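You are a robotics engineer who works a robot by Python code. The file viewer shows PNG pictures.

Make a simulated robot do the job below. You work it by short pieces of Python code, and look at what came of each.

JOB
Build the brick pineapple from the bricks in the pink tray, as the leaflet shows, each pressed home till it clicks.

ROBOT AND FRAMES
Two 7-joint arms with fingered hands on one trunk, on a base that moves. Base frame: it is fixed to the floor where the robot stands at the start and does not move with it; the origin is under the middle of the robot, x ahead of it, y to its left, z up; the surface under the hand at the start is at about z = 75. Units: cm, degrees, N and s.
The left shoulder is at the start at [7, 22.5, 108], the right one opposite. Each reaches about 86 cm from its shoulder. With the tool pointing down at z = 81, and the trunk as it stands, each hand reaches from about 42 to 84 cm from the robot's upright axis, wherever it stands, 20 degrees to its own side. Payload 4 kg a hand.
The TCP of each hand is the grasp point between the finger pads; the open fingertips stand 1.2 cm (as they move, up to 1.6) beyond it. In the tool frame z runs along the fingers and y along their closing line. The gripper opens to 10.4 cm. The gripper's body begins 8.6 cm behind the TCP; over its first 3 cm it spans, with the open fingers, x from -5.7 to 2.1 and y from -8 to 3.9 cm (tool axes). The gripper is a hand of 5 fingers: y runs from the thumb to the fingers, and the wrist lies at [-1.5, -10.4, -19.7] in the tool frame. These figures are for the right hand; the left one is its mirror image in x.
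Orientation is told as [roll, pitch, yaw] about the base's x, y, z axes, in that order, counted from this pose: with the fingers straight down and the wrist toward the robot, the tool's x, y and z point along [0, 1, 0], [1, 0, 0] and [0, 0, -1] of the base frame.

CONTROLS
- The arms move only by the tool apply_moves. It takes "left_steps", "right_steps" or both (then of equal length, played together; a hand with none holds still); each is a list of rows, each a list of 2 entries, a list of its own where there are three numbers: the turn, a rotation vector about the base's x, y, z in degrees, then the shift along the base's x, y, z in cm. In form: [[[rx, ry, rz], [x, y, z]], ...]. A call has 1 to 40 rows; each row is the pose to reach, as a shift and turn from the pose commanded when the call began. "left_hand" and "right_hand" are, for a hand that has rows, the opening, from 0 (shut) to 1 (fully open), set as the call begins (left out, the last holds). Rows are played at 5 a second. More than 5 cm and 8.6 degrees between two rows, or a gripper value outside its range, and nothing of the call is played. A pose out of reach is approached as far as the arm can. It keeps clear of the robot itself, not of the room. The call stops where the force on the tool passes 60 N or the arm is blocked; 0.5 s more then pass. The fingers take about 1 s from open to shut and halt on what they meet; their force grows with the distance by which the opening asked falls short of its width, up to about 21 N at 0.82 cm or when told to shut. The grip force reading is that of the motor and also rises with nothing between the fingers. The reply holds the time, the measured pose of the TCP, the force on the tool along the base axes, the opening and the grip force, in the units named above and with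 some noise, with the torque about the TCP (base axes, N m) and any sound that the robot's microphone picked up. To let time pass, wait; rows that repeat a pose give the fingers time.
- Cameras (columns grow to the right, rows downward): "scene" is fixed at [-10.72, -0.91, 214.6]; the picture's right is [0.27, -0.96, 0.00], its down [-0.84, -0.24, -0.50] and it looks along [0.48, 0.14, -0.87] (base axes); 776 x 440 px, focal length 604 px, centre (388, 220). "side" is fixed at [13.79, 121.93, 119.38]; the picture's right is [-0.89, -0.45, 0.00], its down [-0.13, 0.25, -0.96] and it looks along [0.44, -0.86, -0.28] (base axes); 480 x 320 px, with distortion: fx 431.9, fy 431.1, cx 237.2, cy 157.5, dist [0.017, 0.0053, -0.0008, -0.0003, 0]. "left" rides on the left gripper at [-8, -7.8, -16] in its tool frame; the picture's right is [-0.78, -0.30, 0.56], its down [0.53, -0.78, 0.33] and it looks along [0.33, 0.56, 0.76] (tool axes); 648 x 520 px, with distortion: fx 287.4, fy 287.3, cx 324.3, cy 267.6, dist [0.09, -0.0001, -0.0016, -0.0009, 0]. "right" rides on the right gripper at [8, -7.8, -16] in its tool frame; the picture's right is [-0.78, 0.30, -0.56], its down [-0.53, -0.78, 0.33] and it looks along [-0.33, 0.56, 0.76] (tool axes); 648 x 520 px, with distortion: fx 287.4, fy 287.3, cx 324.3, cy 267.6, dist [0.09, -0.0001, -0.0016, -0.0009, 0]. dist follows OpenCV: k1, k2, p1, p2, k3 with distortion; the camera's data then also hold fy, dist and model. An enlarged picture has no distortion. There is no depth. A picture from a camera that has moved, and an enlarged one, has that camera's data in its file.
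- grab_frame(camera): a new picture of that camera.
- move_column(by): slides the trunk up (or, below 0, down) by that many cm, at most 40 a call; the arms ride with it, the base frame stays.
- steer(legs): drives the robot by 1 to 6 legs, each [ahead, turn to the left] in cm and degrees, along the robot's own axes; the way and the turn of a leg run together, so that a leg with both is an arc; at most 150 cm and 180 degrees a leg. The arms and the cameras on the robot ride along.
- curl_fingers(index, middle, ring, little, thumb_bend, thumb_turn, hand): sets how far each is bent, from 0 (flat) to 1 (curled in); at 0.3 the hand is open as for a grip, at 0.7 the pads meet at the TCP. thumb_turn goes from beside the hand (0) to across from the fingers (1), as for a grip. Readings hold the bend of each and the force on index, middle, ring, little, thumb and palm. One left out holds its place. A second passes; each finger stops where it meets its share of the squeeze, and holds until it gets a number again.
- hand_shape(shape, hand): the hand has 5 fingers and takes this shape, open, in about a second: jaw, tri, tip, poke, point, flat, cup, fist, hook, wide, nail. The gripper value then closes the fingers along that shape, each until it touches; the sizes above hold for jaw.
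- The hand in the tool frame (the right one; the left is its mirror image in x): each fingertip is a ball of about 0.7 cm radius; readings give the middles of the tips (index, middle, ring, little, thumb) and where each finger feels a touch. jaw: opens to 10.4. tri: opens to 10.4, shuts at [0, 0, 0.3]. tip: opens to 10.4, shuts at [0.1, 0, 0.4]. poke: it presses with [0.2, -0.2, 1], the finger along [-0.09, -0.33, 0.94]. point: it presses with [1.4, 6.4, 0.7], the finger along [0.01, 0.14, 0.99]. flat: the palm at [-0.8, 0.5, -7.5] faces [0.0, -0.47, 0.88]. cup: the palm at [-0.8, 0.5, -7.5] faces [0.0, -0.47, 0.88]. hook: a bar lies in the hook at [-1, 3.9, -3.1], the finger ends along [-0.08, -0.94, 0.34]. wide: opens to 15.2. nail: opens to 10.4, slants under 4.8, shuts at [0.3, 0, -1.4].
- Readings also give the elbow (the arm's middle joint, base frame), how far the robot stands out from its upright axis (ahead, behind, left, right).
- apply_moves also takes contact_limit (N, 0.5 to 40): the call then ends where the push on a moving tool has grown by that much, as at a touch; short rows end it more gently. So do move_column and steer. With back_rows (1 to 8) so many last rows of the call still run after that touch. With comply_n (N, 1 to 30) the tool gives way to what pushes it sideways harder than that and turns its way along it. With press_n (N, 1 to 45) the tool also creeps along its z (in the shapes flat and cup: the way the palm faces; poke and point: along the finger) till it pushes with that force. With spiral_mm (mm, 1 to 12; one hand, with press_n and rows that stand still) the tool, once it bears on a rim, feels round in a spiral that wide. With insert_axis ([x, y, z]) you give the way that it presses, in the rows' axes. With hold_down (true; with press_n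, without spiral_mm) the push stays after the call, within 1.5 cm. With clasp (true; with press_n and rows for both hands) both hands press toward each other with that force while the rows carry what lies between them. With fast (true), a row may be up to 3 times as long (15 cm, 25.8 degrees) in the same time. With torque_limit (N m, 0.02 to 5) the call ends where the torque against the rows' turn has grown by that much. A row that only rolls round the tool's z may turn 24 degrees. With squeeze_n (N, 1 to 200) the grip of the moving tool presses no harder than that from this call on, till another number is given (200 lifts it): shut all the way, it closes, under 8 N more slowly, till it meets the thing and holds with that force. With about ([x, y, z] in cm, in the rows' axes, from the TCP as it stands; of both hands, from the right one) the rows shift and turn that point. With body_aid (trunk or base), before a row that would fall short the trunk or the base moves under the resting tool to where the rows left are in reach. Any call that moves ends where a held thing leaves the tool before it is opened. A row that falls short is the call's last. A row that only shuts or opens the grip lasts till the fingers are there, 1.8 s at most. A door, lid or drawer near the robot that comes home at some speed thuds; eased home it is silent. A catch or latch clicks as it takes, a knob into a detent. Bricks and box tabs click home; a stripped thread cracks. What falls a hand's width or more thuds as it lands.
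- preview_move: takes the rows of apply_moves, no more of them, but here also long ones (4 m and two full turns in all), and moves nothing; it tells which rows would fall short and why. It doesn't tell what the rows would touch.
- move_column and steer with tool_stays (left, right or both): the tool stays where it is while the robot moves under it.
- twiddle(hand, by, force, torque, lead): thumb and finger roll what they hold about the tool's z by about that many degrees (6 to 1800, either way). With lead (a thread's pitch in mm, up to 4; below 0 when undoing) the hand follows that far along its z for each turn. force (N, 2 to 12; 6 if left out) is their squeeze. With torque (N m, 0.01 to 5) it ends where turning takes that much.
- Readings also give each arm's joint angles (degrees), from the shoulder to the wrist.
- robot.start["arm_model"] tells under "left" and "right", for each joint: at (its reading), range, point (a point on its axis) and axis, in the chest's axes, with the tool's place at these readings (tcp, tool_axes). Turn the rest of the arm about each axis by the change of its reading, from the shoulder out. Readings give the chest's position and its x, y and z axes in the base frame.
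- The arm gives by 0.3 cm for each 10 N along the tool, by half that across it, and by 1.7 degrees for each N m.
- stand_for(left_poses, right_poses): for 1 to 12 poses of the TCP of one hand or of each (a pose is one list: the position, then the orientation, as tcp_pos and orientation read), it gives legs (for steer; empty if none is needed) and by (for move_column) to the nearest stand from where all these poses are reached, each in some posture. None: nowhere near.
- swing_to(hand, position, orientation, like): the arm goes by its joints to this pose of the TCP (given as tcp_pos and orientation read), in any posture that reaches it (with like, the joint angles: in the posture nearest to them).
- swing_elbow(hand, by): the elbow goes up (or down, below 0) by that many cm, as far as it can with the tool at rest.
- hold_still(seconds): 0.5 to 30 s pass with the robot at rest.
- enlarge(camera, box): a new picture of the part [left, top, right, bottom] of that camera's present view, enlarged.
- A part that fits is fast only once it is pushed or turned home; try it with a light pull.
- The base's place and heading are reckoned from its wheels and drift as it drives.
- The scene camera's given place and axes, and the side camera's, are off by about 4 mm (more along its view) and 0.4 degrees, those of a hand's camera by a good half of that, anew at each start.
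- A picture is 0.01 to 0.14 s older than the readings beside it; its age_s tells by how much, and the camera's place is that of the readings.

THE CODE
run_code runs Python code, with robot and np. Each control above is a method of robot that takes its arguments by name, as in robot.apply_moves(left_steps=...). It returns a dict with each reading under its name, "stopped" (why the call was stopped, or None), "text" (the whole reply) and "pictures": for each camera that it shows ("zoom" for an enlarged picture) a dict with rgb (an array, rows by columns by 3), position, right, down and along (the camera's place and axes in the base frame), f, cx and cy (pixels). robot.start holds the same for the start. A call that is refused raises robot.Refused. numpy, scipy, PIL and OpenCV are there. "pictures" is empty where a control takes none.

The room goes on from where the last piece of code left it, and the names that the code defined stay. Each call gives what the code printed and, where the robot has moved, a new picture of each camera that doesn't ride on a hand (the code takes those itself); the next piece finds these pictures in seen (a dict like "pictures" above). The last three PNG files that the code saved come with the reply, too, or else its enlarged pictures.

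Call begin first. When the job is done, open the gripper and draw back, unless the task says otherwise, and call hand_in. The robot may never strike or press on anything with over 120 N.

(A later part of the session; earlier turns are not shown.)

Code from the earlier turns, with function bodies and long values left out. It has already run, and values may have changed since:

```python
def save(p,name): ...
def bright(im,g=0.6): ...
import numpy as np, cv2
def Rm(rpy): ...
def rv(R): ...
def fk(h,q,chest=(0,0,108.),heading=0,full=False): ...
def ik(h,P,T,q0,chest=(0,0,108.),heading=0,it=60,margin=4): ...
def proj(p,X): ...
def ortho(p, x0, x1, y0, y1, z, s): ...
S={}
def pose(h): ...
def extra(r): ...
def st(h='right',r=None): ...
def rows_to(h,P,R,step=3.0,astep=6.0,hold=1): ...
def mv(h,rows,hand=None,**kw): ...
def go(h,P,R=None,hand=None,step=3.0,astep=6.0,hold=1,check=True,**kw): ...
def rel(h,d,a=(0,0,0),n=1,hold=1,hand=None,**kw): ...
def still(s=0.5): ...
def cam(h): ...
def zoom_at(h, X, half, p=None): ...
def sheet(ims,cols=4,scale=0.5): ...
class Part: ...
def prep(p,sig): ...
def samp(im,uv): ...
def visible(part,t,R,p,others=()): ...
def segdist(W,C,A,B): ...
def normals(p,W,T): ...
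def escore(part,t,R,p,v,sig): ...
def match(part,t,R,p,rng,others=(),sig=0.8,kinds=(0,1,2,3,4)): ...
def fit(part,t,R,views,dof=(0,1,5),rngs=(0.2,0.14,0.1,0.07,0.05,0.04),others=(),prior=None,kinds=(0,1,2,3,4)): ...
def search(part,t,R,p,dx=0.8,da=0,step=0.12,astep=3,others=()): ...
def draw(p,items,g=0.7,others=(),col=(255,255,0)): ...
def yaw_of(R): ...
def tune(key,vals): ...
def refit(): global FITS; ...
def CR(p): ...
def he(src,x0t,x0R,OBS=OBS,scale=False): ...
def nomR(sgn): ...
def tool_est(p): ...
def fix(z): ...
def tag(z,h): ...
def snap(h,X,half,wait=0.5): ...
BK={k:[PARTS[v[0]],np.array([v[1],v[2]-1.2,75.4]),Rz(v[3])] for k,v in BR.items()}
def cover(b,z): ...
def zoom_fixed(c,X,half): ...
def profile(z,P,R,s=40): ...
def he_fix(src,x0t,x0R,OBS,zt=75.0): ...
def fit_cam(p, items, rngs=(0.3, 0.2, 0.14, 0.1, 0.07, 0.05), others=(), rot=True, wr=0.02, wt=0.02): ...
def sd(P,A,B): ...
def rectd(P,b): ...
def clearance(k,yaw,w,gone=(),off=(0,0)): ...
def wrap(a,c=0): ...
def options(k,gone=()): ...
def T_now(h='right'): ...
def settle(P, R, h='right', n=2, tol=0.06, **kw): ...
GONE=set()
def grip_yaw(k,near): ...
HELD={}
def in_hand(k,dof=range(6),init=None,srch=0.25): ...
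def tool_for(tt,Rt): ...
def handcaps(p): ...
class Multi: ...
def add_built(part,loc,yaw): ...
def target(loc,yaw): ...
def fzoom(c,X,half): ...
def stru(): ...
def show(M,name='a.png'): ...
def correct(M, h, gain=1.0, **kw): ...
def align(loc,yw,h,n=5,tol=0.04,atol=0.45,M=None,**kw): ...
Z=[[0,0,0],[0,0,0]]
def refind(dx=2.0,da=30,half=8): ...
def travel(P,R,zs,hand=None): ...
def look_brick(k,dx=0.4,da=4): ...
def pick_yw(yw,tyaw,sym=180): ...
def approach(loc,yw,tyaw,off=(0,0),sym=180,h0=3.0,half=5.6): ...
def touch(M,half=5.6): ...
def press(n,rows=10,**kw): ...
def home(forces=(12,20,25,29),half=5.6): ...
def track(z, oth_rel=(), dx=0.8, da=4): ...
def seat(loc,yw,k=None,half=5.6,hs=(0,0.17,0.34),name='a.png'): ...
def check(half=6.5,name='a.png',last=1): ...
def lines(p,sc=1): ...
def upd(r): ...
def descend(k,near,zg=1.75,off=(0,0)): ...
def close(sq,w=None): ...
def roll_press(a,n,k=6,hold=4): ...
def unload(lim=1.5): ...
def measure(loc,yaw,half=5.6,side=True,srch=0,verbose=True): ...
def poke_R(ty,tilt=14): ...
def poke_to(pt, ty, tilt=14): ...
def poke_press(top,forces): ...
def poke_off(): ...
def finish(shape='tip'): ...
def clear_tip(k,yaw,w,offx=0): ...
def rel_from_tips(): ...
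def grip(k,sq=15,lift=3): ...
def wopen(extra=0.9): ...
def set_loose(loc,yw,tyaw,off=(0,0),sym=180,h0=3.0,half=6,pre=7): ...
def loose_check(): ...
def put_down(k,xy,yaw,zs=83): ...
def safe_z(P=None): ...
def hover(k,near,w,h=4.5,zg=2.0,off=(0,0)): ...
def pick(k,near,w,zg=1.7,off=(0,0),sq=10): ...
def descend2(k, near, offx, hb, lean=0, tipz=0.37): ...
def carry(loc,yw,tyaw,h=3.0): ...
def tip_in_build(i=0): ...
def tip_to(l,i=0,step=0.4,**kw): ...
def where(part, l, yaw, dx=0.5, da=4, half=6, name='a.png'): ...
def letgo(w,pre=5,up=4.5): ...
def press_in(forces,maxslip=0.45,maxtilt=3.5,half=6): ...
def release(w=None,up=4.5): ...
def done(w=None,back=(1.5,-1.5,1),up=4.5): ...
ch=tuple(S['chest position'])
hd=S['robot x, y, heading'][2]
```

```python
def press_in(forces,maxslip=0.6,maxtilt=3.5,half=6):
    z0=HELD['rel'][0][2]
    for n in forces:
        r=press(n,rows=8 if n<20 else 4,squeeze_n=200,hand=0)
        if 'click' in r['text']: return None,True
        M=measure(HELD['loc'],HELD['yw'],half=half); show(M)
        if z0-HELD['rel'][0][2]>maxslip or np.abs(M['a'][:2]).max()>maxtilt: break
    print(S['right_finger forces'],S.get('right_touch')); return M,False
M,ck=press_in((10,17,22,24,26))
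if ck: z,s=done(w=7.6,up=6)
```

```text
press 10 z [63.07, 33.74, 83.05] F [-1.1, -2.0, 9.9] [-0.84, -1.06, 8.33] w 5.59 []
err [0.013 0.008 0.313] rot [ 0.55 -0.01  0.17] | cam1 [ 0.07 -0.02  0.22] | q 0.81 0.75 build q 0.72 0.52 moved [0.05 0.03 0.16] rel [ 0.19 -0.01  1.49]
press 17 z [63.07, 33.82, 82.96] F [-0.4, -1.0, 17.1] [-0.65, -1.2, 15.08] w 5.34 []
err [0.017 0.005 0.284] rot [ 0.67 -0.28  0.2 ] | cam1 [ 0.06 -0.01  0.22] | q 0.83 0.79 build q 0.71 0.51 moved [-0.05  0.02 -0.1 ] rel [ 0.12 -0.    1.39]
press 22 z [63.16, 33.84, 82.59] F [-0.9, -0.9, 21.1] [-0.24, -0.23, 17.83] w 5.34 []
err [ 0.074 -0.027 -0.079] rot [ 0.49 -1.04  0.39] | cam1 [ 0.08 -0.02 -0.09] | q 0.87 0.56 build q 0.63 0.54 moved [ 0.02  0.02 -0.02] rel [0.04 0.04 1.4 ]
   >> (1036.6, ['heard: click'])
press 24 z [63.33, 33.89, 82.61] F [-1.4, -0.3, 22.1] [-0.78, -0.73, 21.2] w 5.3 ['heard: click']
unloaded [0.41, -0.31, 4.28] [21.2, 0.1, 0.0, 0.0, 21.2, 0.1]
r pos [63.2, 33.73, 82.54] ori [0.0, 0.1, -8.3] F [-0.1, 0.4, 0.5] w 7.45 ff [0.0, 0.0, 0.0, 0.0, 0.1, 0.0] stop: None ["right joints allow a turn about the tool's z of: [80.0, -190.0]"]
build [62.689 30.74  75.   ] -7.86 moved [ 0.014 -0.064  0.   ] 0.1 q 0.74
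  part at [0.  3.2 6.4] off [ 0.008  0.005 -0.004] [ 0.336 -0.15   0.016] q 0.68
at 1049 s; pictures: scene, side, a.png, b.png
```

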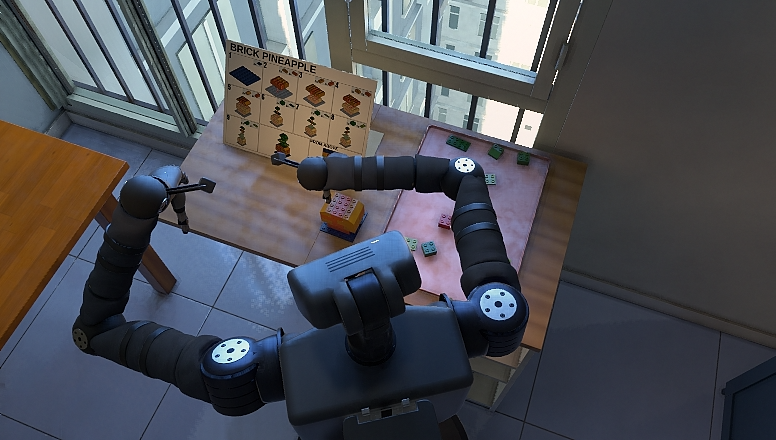

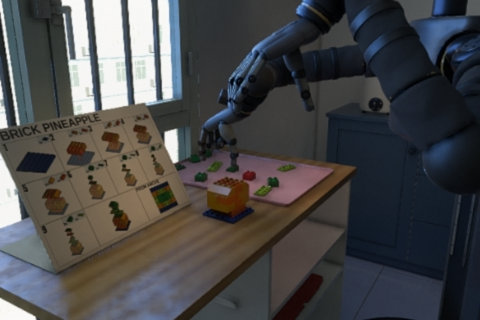

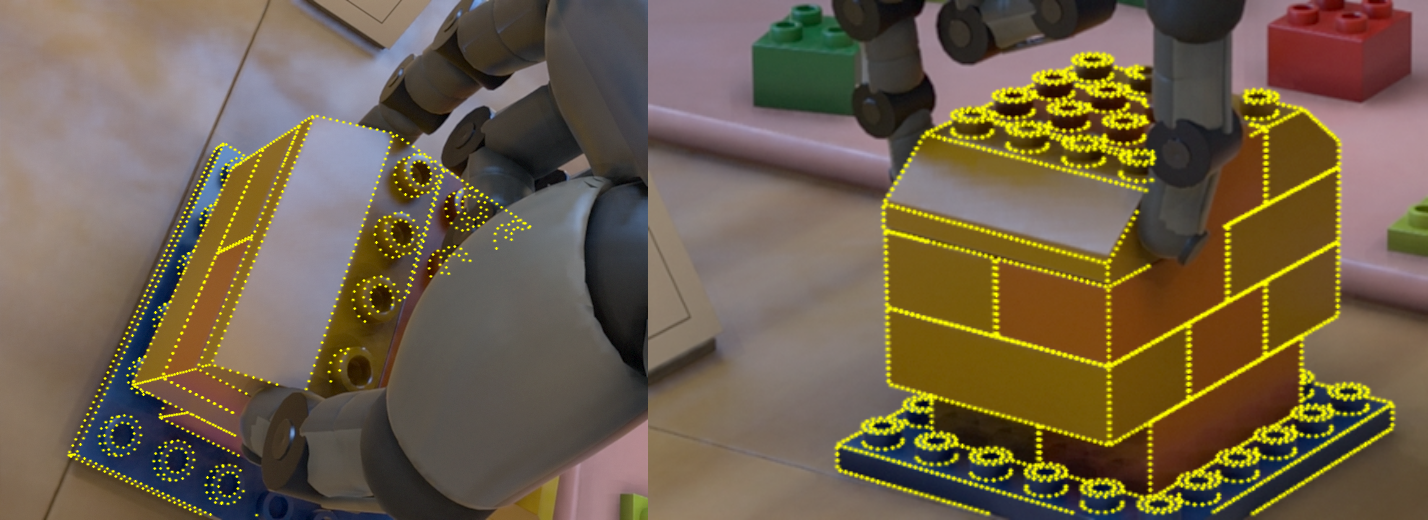

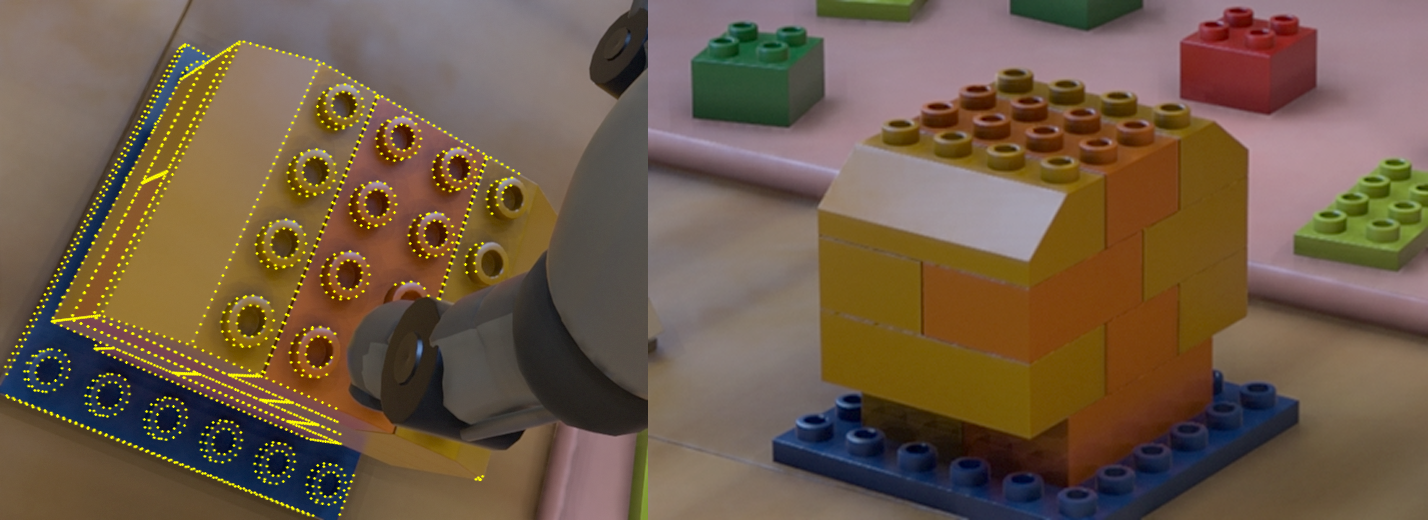

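```python
travel([72,12,91],0,91); upd(robot.move_column(by=-6,tool_stays='right')); upd(robot.hand_shape(shape='poke',hand='right')); still(1)
b=BK['gP4']; R=poke_R(-10,12); ft=np.array([0.24,-0.03,0.25])
P=b[1]+[0,0,0.64+0.75]-R@ft
go('right',[P[0]-3,P[1],84],R); go('right',P+[0,0,3],R); z0=look_brick('gP4'); print(S['right_joint angles'])
P=b[1]+[0,0,0.64+0.75]-R@ft; settle(P+[0,0,1],R)
r=rel('right',[0,0,-1.5],n=10,contact_limit=1.5); print(r['stopped'] is not None,T_now()[0]-P,S['right_finger forces'])
rows=[[[0,0,0],[-4.3*(i+1)/14,0.5*(i+1)/14,0]] for i in range(14)]
r=mv('right',rows,press_n=1.5,insert_axis=[0,0,-1]); st()
rel('right',[0,0,3.5],n=7)
b[1]=b[1]+[-4.0,0.45,0]; z0=look_brick('gP4',dx=0.8,da=15); save(draw(z0,[tuple(b)]),'a.png')
```

```text
gP4 seen [95.417  6.603 75.37 ] 76.12 q 0.8 moved [-0.011  0.018  0.   ]
[79.4, 44.8, -92.3, 72.1, 36.9, -61.9, 84.4]
True [ 0.063 -0.026  0.402] [0.0, 0.1, 0.1, 0.0, 0.0, 0.0]
r pos [91.12, 6.89, 77.23] ori [3.0, -11.4, -10.5] F [0.8, 0.1, 1.2] w 0.0 ff [1.9, 0.0, 0.0, 0.0, 0.0, 0.0] stop: None ["right joints allow a turn about the tool's z of: [90.0, -50.0]"]
gP4 seen [91.091  7.086 75.37 ] 76.8 q 0.82 moved [-0.326  0.033  0.   ]
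at 1068 s; pictures: scene, side, a.png
```

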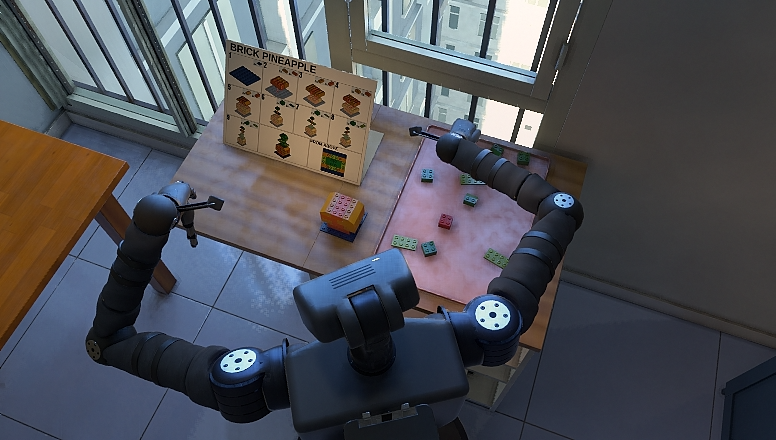

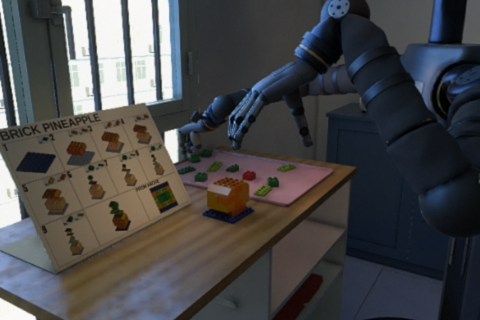

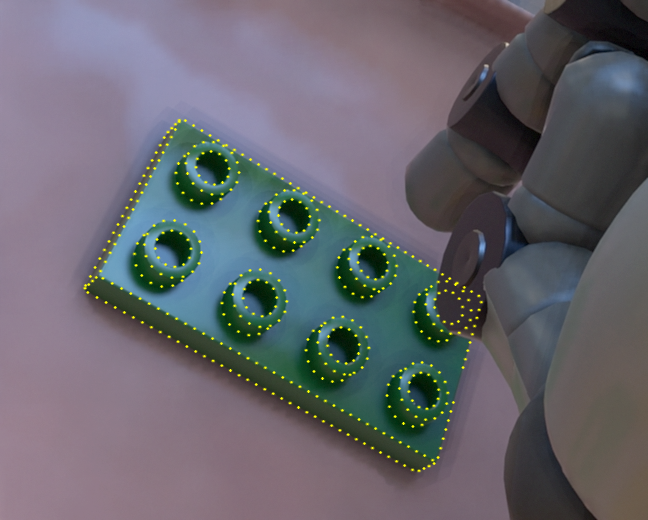

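```python
src='''
def nail_down(k,near,w=4.15,offx=0):
    if S['right_shape']!='nail': upd(robot.hand_shape(shape='nail',hand='right'))
    rel('right',[0,0,0],hand=w/10.4,hold=4); still(0.5)
    ft=np.array(S['right_fingertips']); mid=(ft[0]+ft[4])/2; print('tips',ft[0],ft[4])
    y=grip_yaw(k,near); R=Rm([0,0,y]); want=lambda:BK[k][1]+R[:,0]*offx+[0,0,0.8]-R@mid
    P=want(); travel(P+[0,0,6],R,max(safe_z(P),P[2]+6)); go('right',P+[0,0,3.5],R); z0=look_brick(k)
    y=grip_yaw(k,near); R=Rm([0,0,y]); P=want(); print(settle(P+[0,0,1.3],R,n=3)[0]-P)
    r=rel('right',[0,0,-1.7],n=12,contact_limit=2); p,r_=T_now(); print('touch' if r['stopped'] else 'no touch',p-P,S['right_finger forces'],S.get('right_touch'))
    return z0
'''
open('lib31.py','w').write(src); exec(src)
rel('right',[0,0,3],n=2)
z0=nail_down('gP4',-13)
z=snap('right',BK['gP4'][1],4); save(draw(z,[tuple(BK['gP4'])]),'a.png'); print(S['right_fingertips'],S['right_mean force'])
```

```text
tips [ 0.11  2.8  -1.36] [ 0.03 -2.92 -1.46]
gP4 seen [91.043  7.106 75.37 ] 76.85 q 0.86 moved [-0.048  0.019  0.   ]
[0.002 0.08  1.327]
touch [-0.068  0.062  0.019] [1.7, 0.0, 0.0, 0.0, 0.0, 0.0] [[0.44, 2.42, -0.56], None, None, None, None]
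[[0.07, 2.8, -1.44], [-0.95, -0.35, -4.67], [-2.58, -0.72, -5.58], [-3.63, -0.94, -6.13], [0.11, -2.9, -1.53]] [-0.18, -0.1, 1.42]
at 1081 s; pictures: scene, side, a.png
```

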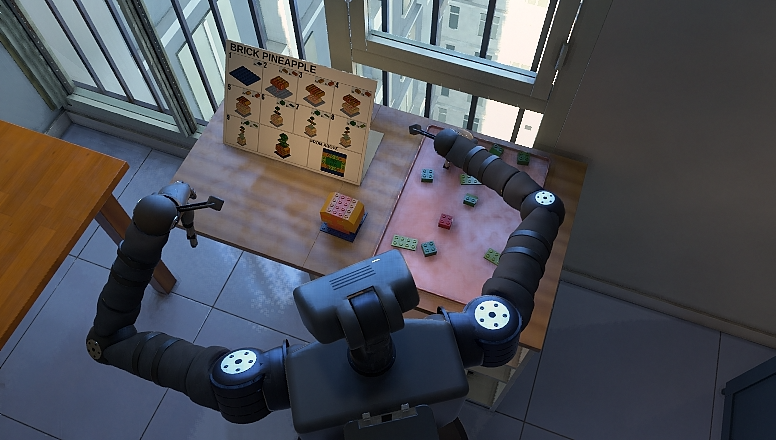

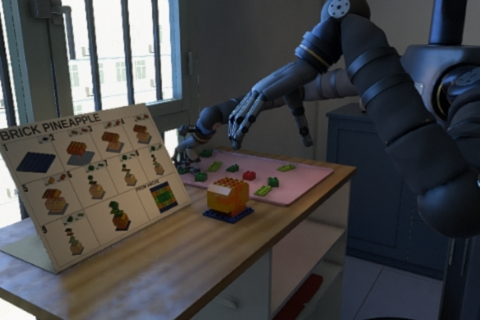

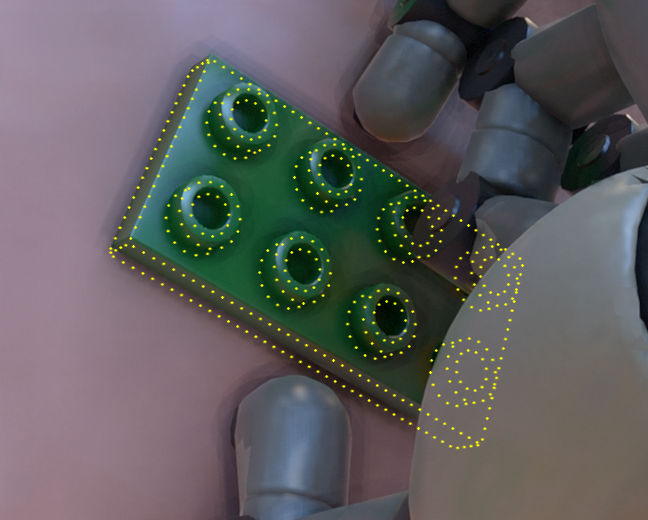

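```python
src='''
def nail_grip(k,sq=5):
    press(3,rows=5)
    r=mv('right',[Z]*8,hand=0,squeeze_n=sq,press_n=3,insert_axis=[0,0,-1]); st(); print(S['right_gripper_force'],[S['right_fingertips'][j] for j in(0,4)],S.get('right_touch'))
    still(0.5); P,R=T_now(); HELD['rel']=(R.T@(BK[k][1]-P),R.T@BK[k][2]); print('expected',HELD['rel'][0])
    r=rel('right',[0,0,2.4],n=3); print(r['stopped']); still(); st(); print([S['right_fingertips'][j] for j in(0,4)],S.get('right_touch')); GONE.add(k); rel_from_tips()
    return in_hand(k,srch=0.35)
'''
open('lib32.py','w').write(src); exec(src)
z,it=nail_grip('gP4'); s=fzoom('side',it[1],4.5); save(np.hstack([draw(z,[it]),cv2.resize(bright(s['rgb']),(780,520))]),'a.png')
```

```text
press 3 z [91.06, 7.09, 74.71] F [0.4, 0.1, 4.2] [-0.14, 0.15, 2.69] w 4.21 []
r pos [90.94, 6.96, 74.7] ori [0.0, 0.2, -12.9] F [-1.4, -0.7, 3.3] w 2.7 ff [6.7, 0.0, 0.0, 0.0, 6.4, 0.0] stop: None ["right joints allow a turn about the tool's z of: [60.0, -100.0]"]
5.3 [[0.31, 1.98, -1.38], [0.2, -2.17, -1.58]] [[0.06, 1.47, -0.97], None, None, None, [-0.02, -1.65, -1.05]]
expected [ 0.068  0.049 -0.61 ]
None
r pos [91.09, 6.99, 77.09] ori [0.0, 0.2, -12.9] F [-0.6, 0.1, 0.5] w 2.7 ff [4.9, 0.1, 0.0, 0.0, 4.7, 0.1] stop: None []
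[[0.31, 1.98, -1.38], [0.2, -2.17, -1.58]] [[0.12, 1.54, -0.96], None, None, None, [0.05, -1.58, -0.98]]
in hand [ 0.103 -0.058 -0.562] world tilt/yaw [ 0.461  4.684 77.672] q 0.86
at 1087 s; pictures: scene, side, a.png
```

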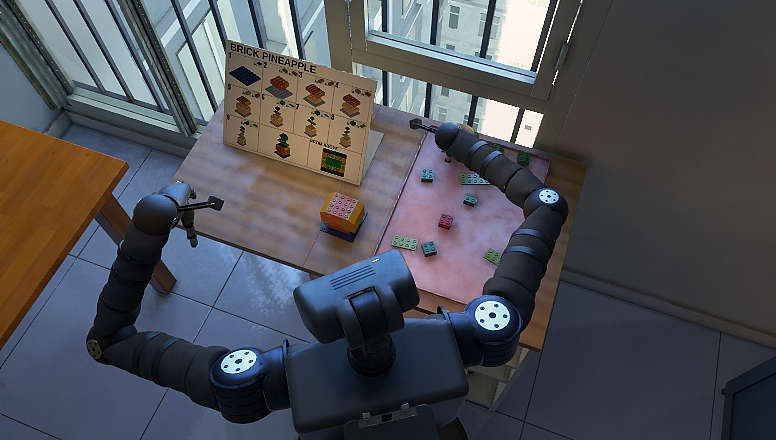

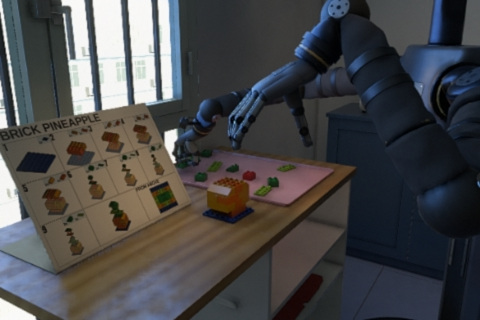

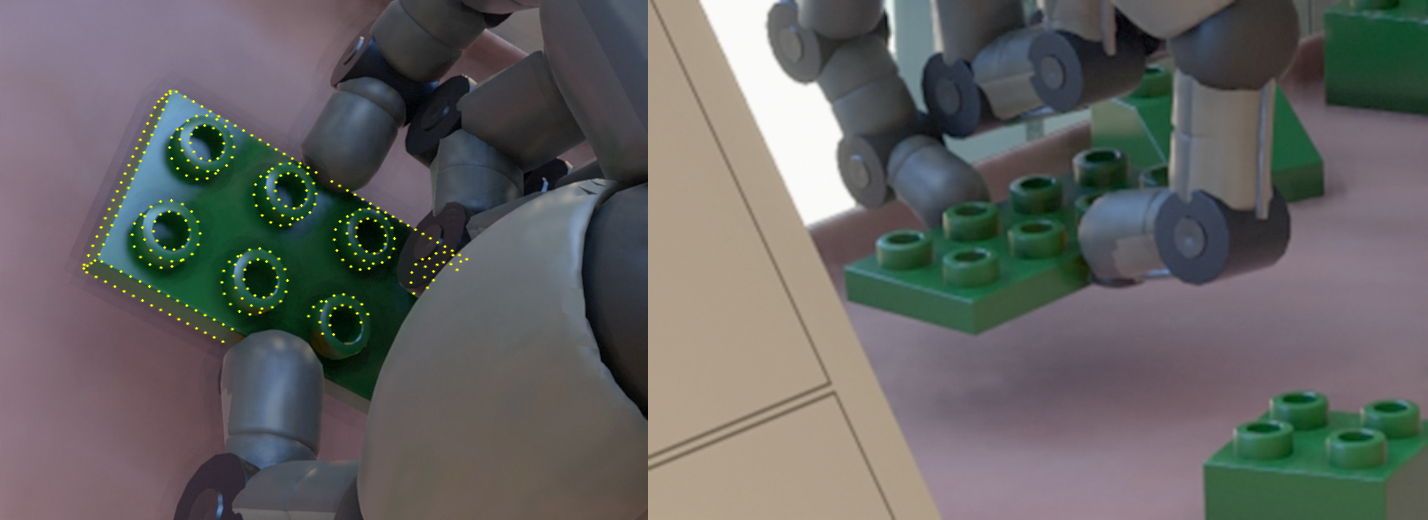

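```python
src='''
_handcaps=handcaps
def handcaps(p):
    P,R=p['T']; ft=p['ft']
    W=lambda v:P+R@np.array(v,float)
    if ft[4][2]<-3:   # poke
        return [(W(ft[0]),W([0.3,0.7,-0.8]),0.8),(W([0.3,0.7,-0.8]),W([0.5,1.5,-3]),0.85),(W([0.5,1.5,-3]),W([0.6,2.5,-7]),1.0),(W(ft[4]),W([0.3,-2.2,-2]),0.95),(W([0.3,-2.2,-2]),W([0,-4.6,-4.9]),1.1),(W([0,-4.3,-5.6]),W([0,-3,-10]),2.0),(W([0,-4,-11]),W([0,1,-11]),2.6)]
    if ft[4][2]<-0.8:  # nail
        ip=ft[4]+[0,-2.3,0]; dp=ft[0]+[0,1.6,0.2]
        return [(W(ft[4]),W(ip),0.8),(W(ip),W([0,-4.4,-5]),1.0),(W([0,-4.3,-5.6]),W([0,-3,-10]),2.1),(W([0,-4,-11]),W([0,1,-11]),2.6),(W(ft[0]+[0,0.1,0]),W(dp),0.7),(W(dp),W(dp+[0.2,1.3,-2.1]),0.8),(W([-0.9,0.4,-2.7]),W([-0.9,2.8,-2.8]),0.75),(W([-0.9,0.4,-2.7]),W(ft[1]),0.8)]
    return _handcaps(p)
'''
open('lib33.py','w').write(src); exec(src)
rel('right',[0,0,4],n=3); go('right',[74,10,88],pose('right')[1]); upd(robot.move_column(by=6,tool_stays='right')); z,it=in_hand('gP4')
M=approach((0,0,8.32),90,-8,h0=2.0,half=5.5); print(S['right_finger forces'])
```

```text
in hand [ 0.099 -0.056 -0.545] world tilt/yaw [ 0.539  6.359 77.626] q 0.94
tool [62.742 30.694 84.768] [ 6.361 -0.33  -8.358]
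q [77.2, 15.3, -91.8, 99.2, 42.0, -100.7, 120.2] [61.72, -0.79, 106.51]
err [-0.142 -0.086  2.209] rot [-2.05 -1.55 -2.01] | cam1 [-0.15 -0.09  2.19] | q 0.93 0.70 build q 0.66 0.55 moved [ 0.07  0.01 -0.14] rel [ 0.13 -0.08 -0.55]
err [ 0.012 -0.084  0.848] rot [-1.02  0.84  2.3 ] | cam1 [-0.01 -0.07  0.88] | q 0.95 0.76 build q 0.59 0.53 moved [-0.09 -0.04  0.01] rel [ 0.03 -0.05 -0.53]
err [-0.038  0.004  0.532] rot [-0.21 -0.34  0.31] | cam1 [-0.06  0.02  0.56] | q 0.90 0.73 build q 0.60 0.58 moved [0.04 0.06 0.05] rel [ 0.03 -0.05 -0.53]
[6.0, 0.1, 0.1, 0.0, 5.8, 0.0]
at 1100 s; pictures: scene, side, a.png
```

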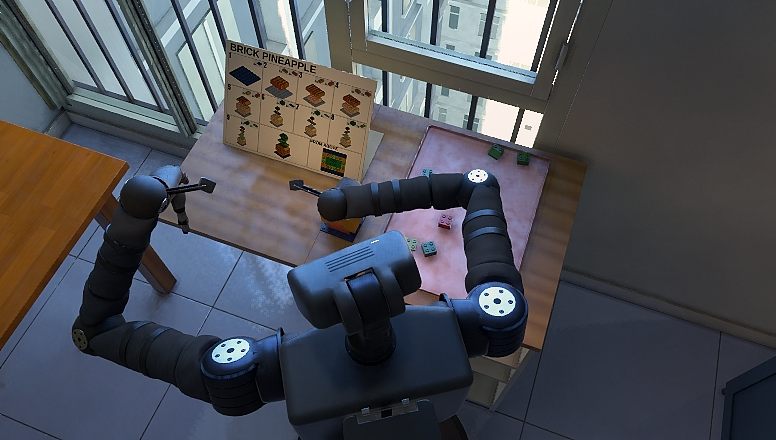

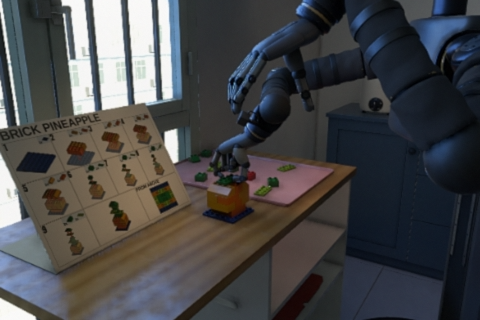

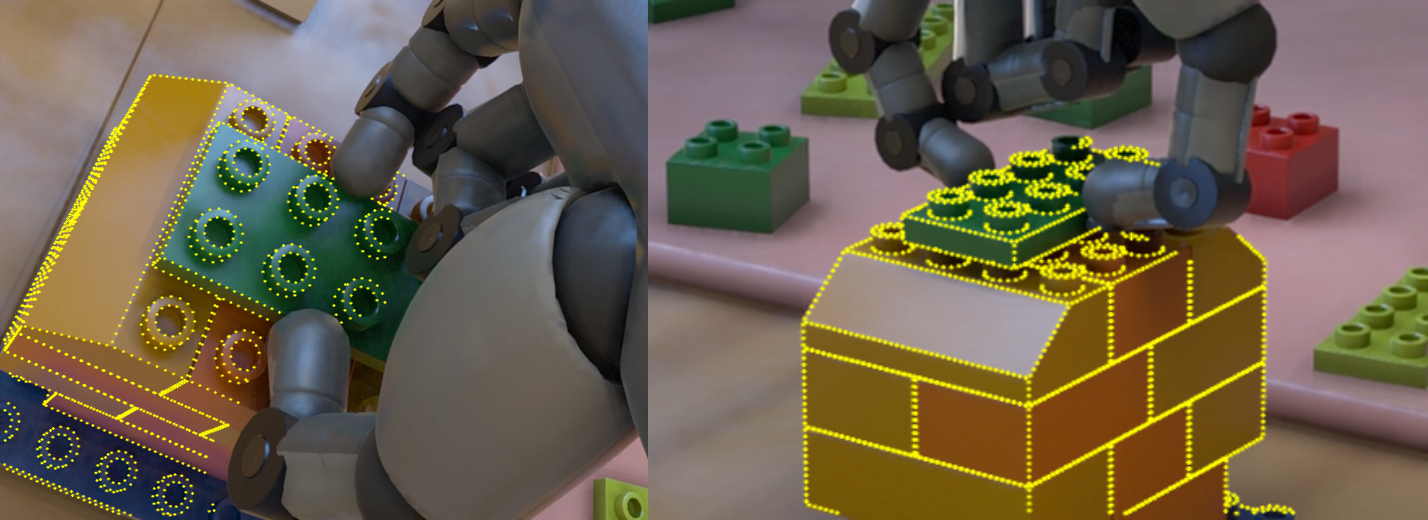

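```python
import glob,os
import re
fs=sorted(glob.glob('/workdir/runs/start0/lib*.py'),key=lambda f:int(re.findall(r'lib(\d*)\.py',f)[0] or 0))
for f in fs[:14]:
    print('#####',os.path.basename(f)); print(open(f).read())
```

```text
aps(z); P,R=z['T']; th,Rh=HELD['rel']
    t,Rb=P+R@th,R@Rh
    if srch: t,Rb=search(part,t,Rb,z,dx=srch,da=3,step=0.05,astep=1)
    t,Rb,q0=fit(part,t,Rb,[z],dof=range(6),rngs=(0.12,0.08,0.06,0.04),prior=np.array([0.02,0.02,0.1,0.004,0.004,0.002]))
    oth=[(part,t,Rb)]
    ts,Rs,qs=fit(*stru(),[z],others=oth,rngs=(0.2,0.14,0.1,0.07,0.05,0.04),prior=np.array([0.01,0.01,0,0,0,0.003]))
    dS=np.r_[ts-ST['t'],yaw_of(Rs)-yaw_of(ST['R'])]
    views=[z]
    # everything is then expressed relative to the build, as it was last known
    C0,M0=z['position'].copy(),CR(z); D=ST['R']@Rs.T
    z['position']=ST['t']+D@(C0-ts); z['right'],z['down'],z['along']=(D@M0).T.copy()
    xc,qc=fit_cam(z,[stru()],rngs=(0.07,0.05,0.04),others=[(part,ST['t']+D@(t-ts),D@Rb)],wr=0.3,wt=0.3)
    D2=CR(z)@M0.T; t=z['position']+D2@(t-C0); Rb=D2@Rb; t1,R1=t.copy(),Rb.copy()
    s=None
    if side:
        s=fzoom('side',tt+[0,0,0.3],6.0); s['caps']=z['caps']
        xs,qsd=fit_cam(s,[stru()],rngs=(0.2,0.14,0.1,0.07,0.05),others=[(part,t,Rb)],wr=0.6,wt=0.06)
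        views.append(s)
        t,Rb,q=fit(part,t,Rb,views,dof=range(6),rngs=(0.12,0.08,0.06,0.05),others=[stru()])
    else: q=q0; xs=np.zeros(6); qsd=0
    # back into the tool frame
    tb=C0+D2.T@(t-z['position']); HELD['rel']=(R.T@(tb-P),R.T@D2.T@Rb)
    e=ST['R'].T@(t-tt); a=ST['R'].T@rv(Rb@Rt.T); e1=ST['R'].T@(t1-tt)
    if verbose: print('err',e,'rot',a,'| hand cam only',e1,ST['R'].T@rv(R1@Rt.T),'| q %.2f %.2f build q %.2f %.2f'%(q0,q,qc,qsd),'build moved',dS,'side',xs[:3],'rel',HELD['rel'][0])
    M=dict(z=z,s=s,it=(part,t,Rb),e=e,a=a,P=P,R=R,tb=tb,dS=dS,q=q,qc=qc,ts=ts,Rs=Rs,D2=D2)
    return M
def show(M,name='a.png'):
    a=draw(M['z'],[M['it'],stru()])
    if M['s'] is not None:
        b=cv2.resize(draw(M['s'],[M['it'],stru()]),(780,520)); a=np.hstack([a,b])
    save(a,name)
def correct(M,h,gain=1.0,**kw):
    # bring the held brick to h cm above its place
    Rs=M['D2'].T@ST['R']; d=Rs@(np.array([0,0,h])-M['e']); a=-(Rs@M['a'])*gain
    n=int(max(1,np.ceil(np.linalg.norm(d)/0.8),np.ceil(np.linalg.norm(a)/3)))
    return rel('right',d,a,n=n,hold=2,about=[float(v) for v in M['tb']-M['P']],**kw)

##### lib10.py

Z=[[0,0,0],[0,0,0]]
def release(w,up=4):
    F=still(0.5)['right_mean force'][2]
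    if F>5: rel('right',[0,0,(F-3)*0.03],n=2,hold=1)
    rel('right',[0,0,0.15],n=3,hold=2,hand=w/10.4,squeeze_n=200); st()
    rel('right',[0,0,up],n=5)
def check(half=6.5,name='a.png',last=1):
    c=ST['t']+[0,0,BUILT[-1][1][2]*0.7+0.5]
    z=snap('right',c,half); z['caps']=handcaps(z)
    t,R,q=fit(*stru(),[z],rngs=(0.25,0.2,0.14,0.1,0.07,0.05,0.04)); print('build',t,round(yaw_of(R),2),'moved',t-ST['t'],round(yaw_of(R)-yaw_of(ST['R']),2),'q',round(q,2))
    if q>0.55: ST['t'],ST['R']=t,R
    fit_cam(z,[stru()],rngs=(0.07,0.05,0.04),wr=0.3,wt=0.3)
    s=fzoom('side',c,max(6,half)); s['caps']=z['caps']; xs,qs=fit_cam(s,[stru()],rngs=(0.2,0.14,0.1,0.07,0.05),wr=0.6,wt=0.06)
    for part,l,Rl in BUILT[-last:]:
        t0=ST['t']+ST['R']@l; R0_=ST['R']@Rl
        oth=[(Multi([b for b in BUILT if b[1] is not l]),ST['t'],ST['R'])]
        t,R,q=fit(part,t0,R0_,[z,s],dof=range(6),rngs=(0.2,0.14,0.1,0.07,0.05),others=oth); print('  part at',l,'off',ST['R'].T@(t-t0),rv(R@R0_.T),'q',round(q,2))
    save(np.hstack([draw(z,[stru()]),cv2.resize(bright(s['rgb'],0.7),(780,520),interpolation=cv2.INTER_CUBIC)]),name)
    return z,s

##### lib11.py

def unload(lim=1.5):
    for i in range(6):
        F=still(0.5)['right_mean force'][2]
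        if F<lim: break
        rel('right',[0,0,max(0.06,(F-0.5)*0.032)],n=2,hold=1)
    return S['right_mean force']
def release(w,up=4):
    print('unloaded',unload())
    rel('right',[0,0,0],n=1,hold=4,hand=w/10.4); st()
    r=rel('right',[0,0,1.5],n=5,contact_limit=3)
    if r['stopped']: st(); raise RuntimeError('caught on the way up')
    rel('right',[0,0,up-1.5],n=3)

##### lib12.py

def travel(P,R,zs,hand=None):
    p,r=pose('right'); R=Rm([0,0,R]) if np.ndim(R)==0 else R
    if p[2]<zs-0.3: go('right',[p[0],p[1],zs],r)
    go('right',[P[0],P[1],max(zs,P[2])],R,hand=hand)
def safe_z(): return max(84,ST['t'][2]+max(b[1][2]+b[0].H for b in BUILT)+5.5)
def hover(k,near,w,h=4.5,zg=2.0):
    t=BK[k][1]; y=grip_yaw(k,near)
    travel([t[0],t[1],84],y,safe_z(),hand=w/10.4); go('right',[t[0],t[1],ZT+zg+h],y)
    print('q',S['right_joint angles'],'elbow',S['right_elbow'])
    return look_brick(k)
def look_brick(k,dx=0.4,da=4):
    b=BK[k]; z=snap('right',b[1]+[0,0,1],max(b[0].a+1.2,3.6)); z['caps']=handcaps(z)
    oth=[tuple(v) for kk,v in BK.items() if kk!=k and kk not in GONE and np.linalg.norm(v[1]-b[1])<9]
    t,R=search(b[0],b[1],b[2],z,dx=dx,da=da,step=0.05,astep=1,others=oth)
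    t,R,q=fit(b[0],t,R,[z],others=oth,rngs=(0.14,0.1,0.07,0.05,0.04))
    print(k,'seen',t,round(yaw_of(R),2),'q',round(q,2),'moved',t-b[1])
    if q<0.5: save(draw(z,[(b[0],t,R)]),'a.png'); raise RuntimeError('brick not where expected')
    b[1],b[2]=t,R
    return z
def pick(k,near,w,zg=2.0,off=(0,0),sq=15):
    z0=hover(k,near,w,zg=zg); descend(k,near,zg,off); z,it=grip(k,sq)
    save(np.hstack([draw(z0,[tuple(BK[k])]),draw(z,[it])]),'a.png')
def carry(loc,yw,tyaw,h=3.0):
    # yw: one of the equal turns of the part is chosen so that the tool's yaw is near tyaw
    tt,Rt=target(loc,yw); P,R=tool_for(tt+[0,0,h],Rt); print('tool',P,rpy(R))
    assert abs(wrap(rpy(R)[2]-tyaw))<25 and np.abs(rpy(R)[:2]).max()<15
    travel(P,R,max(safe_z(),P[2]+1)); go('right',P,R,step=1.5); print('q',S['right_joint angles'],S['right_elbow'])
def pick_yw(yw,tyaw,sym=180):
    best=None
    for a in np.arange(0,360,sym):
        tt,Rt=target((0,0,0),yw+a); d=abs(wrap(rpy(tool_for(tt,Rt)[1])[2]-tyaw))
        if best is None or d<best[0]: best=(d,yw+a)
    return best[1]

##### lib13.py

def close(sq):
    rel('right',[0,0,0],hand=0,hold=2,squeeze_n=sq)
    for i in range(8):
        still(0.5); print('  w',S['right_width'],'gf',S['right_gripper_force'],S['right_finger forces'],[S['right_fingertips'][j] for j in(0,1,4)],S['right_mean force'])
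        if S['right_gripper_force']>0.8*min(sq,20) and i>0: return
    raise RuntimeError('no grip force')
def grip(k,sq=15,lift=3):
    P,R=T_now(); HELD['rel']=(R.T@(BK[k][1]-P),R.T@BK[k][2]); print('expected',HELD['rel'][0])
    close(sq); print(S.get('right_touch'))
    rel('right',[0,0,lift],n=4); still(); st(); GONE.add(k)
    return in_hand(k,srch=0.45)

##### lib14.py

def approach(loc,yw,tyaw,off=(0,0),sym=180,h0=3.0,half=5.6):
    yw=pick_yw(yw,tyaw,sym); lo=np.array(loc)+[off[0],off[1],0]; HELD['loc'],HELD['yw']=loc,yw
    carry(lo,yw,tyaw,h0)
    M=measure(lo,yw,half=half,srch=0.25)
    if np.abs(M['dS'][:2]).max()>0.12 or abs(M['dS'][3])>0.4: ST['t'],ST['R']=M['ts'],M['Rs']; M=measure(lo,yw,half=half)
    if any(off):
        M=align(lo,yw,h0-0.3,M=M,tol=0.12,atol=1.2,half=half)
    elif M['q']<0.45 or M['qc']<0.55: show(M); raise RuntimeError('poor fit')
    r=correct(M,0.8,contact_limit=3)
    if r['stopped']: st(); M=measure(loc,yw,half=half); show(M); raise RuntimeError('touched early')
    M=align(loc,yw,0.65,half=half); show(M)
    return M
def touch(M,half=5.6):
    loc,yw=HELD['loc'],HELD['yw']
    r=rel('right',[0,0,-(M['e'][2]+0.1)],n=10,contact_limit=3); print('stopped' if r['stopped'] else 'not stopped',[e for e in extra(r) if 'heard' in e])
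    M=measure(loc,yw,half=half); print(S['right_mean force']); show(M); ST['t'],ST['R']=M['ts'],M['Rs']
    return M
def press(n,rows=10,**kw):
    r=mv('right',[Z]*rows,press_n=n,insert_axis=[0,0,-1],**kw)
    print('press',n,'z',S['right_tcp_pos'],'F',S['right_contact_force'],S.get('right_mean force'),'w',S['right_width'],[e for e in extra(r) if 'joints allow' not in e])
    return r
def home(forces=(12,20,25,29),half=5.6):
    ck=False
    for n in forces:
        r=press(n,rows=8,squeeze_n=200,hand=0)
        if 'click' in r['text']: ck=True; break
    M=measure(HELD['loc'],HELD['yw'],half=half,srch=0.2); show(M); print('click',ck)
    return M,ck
at 1100 s; pictures: none, as the robot has not moved
```

```python
for f in fs[14:]:
    print('#####',os.path.basename(f)); print(open(f).read())
```

```text
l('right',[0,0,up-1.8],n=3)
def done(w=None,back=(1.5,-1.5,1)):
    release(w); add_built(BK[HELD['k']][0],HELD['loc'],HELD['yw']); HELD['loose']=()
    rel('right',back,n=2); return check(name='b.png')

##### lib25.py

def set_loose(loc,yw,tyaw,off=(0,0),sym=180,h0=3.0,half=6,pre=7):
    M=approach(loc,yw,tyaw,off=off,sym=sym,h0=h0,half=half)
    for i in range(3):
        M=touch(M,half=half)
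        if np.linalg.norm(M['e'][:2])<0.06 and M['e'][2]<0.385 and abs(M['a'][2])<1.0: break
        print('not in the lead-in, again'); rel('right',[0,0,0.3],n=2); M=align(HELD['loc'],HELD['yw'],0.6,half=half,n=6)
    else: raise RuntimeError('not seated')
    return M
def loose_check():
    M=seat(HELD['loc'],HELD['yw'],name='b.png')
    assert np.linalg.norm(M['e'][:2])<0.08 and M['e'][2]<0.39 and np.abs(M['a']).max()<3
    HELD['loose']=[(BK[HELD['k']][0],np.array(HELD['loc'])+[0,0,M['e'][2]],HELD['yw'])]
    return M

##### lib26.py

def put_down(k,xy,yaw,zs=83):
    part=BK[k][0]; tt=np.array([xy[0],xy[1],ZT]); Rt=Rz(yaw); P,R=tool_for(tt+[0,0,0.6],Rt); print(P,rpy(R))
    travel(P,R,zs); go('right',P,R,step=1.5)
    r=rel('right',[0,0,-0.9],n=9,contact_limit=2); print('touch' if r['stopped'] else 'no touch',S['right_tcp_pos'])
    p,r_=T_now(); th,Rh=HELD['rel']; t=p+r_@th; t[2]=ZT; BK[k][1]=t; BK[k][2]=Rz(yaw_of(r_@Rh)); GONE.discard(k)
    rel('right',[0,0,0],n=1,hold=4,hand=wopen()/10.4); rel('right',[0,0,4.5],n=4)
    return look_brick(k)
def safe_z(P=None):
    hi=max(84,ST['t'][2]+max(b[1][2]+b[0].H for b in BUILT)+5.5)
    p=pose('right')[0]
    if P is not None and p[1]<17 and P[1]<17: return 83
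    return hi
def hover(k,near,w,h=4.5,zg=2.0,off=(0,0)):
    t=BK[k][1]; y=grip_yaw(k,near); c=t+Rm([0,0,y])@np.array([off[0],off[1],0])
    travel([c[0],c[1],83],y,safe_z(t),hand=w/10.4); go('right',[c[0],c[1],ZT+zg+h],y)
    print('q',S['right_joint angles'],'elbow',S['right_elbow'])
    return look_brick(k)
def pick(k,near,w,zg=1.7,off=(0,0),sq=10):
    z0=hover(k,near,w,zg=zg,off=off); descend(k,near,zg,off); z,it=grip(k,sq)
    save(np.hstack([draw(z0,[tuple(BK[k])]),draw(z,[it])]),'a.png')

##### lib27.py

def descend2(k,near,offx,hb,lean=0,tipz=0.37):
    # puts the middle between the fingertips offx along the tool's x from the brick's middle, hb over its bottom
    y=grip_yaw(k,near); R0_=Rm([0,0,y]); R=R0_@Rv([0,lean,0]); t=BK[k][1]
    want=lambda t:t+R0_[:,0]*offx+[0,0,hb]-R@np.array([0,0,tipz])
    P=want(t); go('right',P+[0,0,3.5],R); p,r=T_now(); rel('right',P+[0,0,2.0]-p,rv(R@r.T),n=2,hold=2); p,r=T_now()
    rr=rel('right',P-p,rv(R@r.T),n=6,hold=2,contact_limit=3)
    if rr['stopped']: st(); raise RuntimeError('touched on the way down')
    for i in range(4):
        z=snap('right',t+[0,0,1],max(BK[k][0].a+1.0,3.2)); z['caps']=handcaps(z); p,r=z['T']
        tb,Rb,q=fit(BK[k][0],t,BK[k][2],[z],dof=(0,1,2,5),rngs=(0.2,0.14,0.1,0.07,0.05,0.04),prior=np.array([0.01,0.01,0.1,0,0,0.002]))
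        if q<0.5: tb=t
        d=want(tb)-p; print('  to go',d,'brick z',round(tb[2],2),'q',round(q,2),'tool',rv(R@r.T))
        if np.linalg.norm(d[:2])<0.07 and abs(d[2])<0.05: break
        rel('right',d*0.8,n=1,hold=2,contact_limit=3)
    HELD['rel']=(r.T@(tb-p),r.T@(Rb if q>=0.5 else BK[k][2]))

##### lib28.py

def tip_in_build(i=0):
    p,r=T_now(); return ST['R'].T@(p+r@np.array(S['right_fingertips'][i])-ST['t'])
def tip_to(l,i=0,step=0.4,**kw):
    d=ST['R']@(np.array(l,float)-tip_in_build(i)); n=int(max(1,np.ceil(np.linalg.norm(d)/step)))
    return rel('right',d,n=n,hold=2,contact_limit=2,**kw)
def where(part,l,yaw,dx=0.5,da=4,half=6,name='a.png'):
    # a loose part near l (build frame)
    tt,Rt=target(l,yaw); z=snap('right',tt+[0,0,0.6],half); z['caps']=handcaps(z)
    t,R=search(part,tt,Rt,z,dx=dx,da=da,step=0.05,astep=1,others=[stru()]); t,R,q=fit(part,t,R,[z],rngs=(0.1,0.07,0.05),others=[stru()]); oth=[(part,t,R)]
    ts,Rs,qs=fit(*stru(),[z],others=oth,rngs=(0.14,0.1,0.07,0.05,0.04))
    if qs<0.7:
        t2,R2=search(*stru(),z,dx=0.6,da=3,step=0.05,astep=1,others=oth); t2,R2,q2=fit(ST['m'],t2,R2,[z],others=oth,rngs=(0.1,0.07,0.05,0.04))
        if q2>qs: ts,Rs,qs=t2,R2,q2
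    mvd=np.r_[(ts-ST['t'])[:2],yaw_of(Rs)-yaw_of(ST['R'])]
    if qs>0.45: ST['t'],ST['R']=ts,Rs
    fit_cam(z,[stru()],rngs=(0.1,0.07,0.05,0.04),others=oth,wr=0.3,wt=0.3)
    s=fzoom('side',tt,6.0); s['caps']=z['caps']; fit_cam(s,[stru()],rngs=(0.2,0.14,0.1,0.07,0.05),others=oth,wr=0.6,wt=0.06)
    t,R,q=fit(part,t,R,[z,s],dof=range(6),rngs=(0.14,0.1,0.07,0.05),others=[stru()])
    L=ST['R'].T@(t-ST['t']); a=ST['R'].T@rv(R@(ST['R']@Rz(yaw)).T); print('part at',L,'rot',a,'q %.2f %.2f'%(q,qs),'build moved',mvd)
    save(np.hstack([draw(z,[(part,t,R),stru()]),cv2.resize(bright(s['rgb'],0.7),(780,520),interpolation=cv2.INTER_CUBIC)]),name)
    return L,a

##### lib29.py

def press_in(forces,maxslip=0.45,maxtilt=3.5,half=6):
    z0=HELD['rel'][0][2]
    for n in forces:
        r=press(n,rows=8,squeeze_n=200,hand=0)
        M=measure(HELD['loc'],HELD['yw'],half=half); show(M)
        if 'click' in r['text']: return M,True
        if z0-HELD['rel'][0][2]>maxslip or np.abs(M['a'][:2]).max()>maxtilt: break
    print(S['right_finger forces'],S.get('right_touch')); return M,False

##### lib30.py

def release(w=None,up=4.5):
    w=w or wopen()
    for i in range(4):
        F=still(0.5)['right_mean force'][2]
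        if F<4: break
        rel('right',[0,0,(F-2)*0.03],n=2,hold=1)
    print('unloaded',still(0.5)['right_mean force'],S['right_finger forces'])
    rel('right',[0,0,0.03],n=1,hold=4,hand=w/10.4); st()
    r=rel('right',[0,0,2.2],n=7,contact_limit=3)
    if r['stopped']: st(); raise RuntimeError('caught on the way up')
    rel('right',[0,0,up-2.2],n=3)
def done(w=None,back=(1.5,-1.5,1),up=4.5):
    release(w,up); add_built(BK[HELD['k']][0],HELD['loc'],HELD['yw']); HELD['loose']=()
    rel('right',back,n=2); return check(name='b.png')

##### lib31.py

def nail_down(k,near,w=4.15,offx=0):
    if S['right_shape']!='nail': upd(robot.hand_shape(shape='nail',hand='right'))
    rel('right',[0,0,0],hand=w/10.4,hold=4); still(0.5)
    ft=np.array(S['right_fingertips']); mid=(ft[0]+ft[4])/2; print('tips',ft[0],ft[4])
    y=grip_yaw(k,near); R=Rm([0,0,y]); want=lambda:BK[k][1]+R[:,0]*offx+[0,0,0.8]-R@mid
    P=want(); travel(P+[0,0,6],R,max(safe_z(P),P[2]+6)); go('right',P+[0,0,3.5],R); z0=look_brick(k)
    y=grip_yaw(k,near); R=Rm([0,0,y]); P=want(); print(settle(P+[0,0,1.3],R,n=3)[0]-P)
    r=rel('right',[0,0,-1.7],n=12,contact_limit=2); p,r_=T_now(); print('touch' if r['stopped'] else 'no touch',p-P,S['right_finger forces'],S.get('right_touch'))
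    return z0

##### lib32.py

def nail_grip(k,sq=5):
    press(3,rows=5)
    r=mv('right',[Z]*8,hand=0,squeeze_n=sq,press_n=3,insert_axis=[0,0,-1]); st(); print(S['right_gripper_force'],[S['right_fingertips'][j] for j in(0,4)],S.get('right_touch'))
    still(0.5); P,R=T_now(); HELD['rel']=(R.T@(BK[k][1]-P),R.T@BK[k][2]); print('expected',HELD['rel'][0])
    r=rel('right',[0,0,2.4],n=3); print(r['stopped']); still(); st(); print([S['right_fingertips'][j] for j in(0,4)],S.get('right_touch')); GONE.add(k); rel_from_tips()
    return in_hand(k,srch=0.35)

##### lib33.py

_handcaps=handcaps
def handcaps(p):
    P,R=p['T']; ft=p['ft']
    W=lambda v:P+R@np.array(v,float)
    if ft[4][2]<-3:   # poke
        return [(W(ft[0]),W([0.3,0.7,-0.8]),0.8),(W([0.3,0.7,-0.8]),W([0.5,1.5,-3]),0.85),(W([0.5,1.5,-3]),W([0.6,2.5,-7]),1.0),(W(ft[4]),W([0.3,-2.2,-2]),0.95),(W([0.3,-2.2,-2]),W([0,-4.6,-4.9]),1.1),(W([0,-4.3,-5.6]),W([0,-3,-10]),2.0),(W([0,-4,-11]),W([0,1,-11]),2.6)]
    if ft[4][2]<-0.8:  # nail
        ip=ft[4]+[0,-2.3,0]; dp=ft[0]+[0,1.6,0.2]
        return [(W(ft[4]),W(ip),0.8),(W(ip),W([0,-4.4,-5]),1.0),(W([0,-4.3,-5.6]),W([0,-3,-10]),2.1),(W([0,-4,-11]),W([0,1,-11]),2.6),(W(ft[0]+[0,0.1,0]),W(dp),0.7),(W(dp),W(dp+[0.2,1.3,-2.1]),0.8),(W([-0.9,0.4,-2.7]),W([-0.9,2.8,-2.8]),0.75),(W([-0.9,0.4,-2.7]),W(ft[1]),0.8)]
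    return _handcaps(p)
at 1100 s; pictures: none, as the robot has not moved
```

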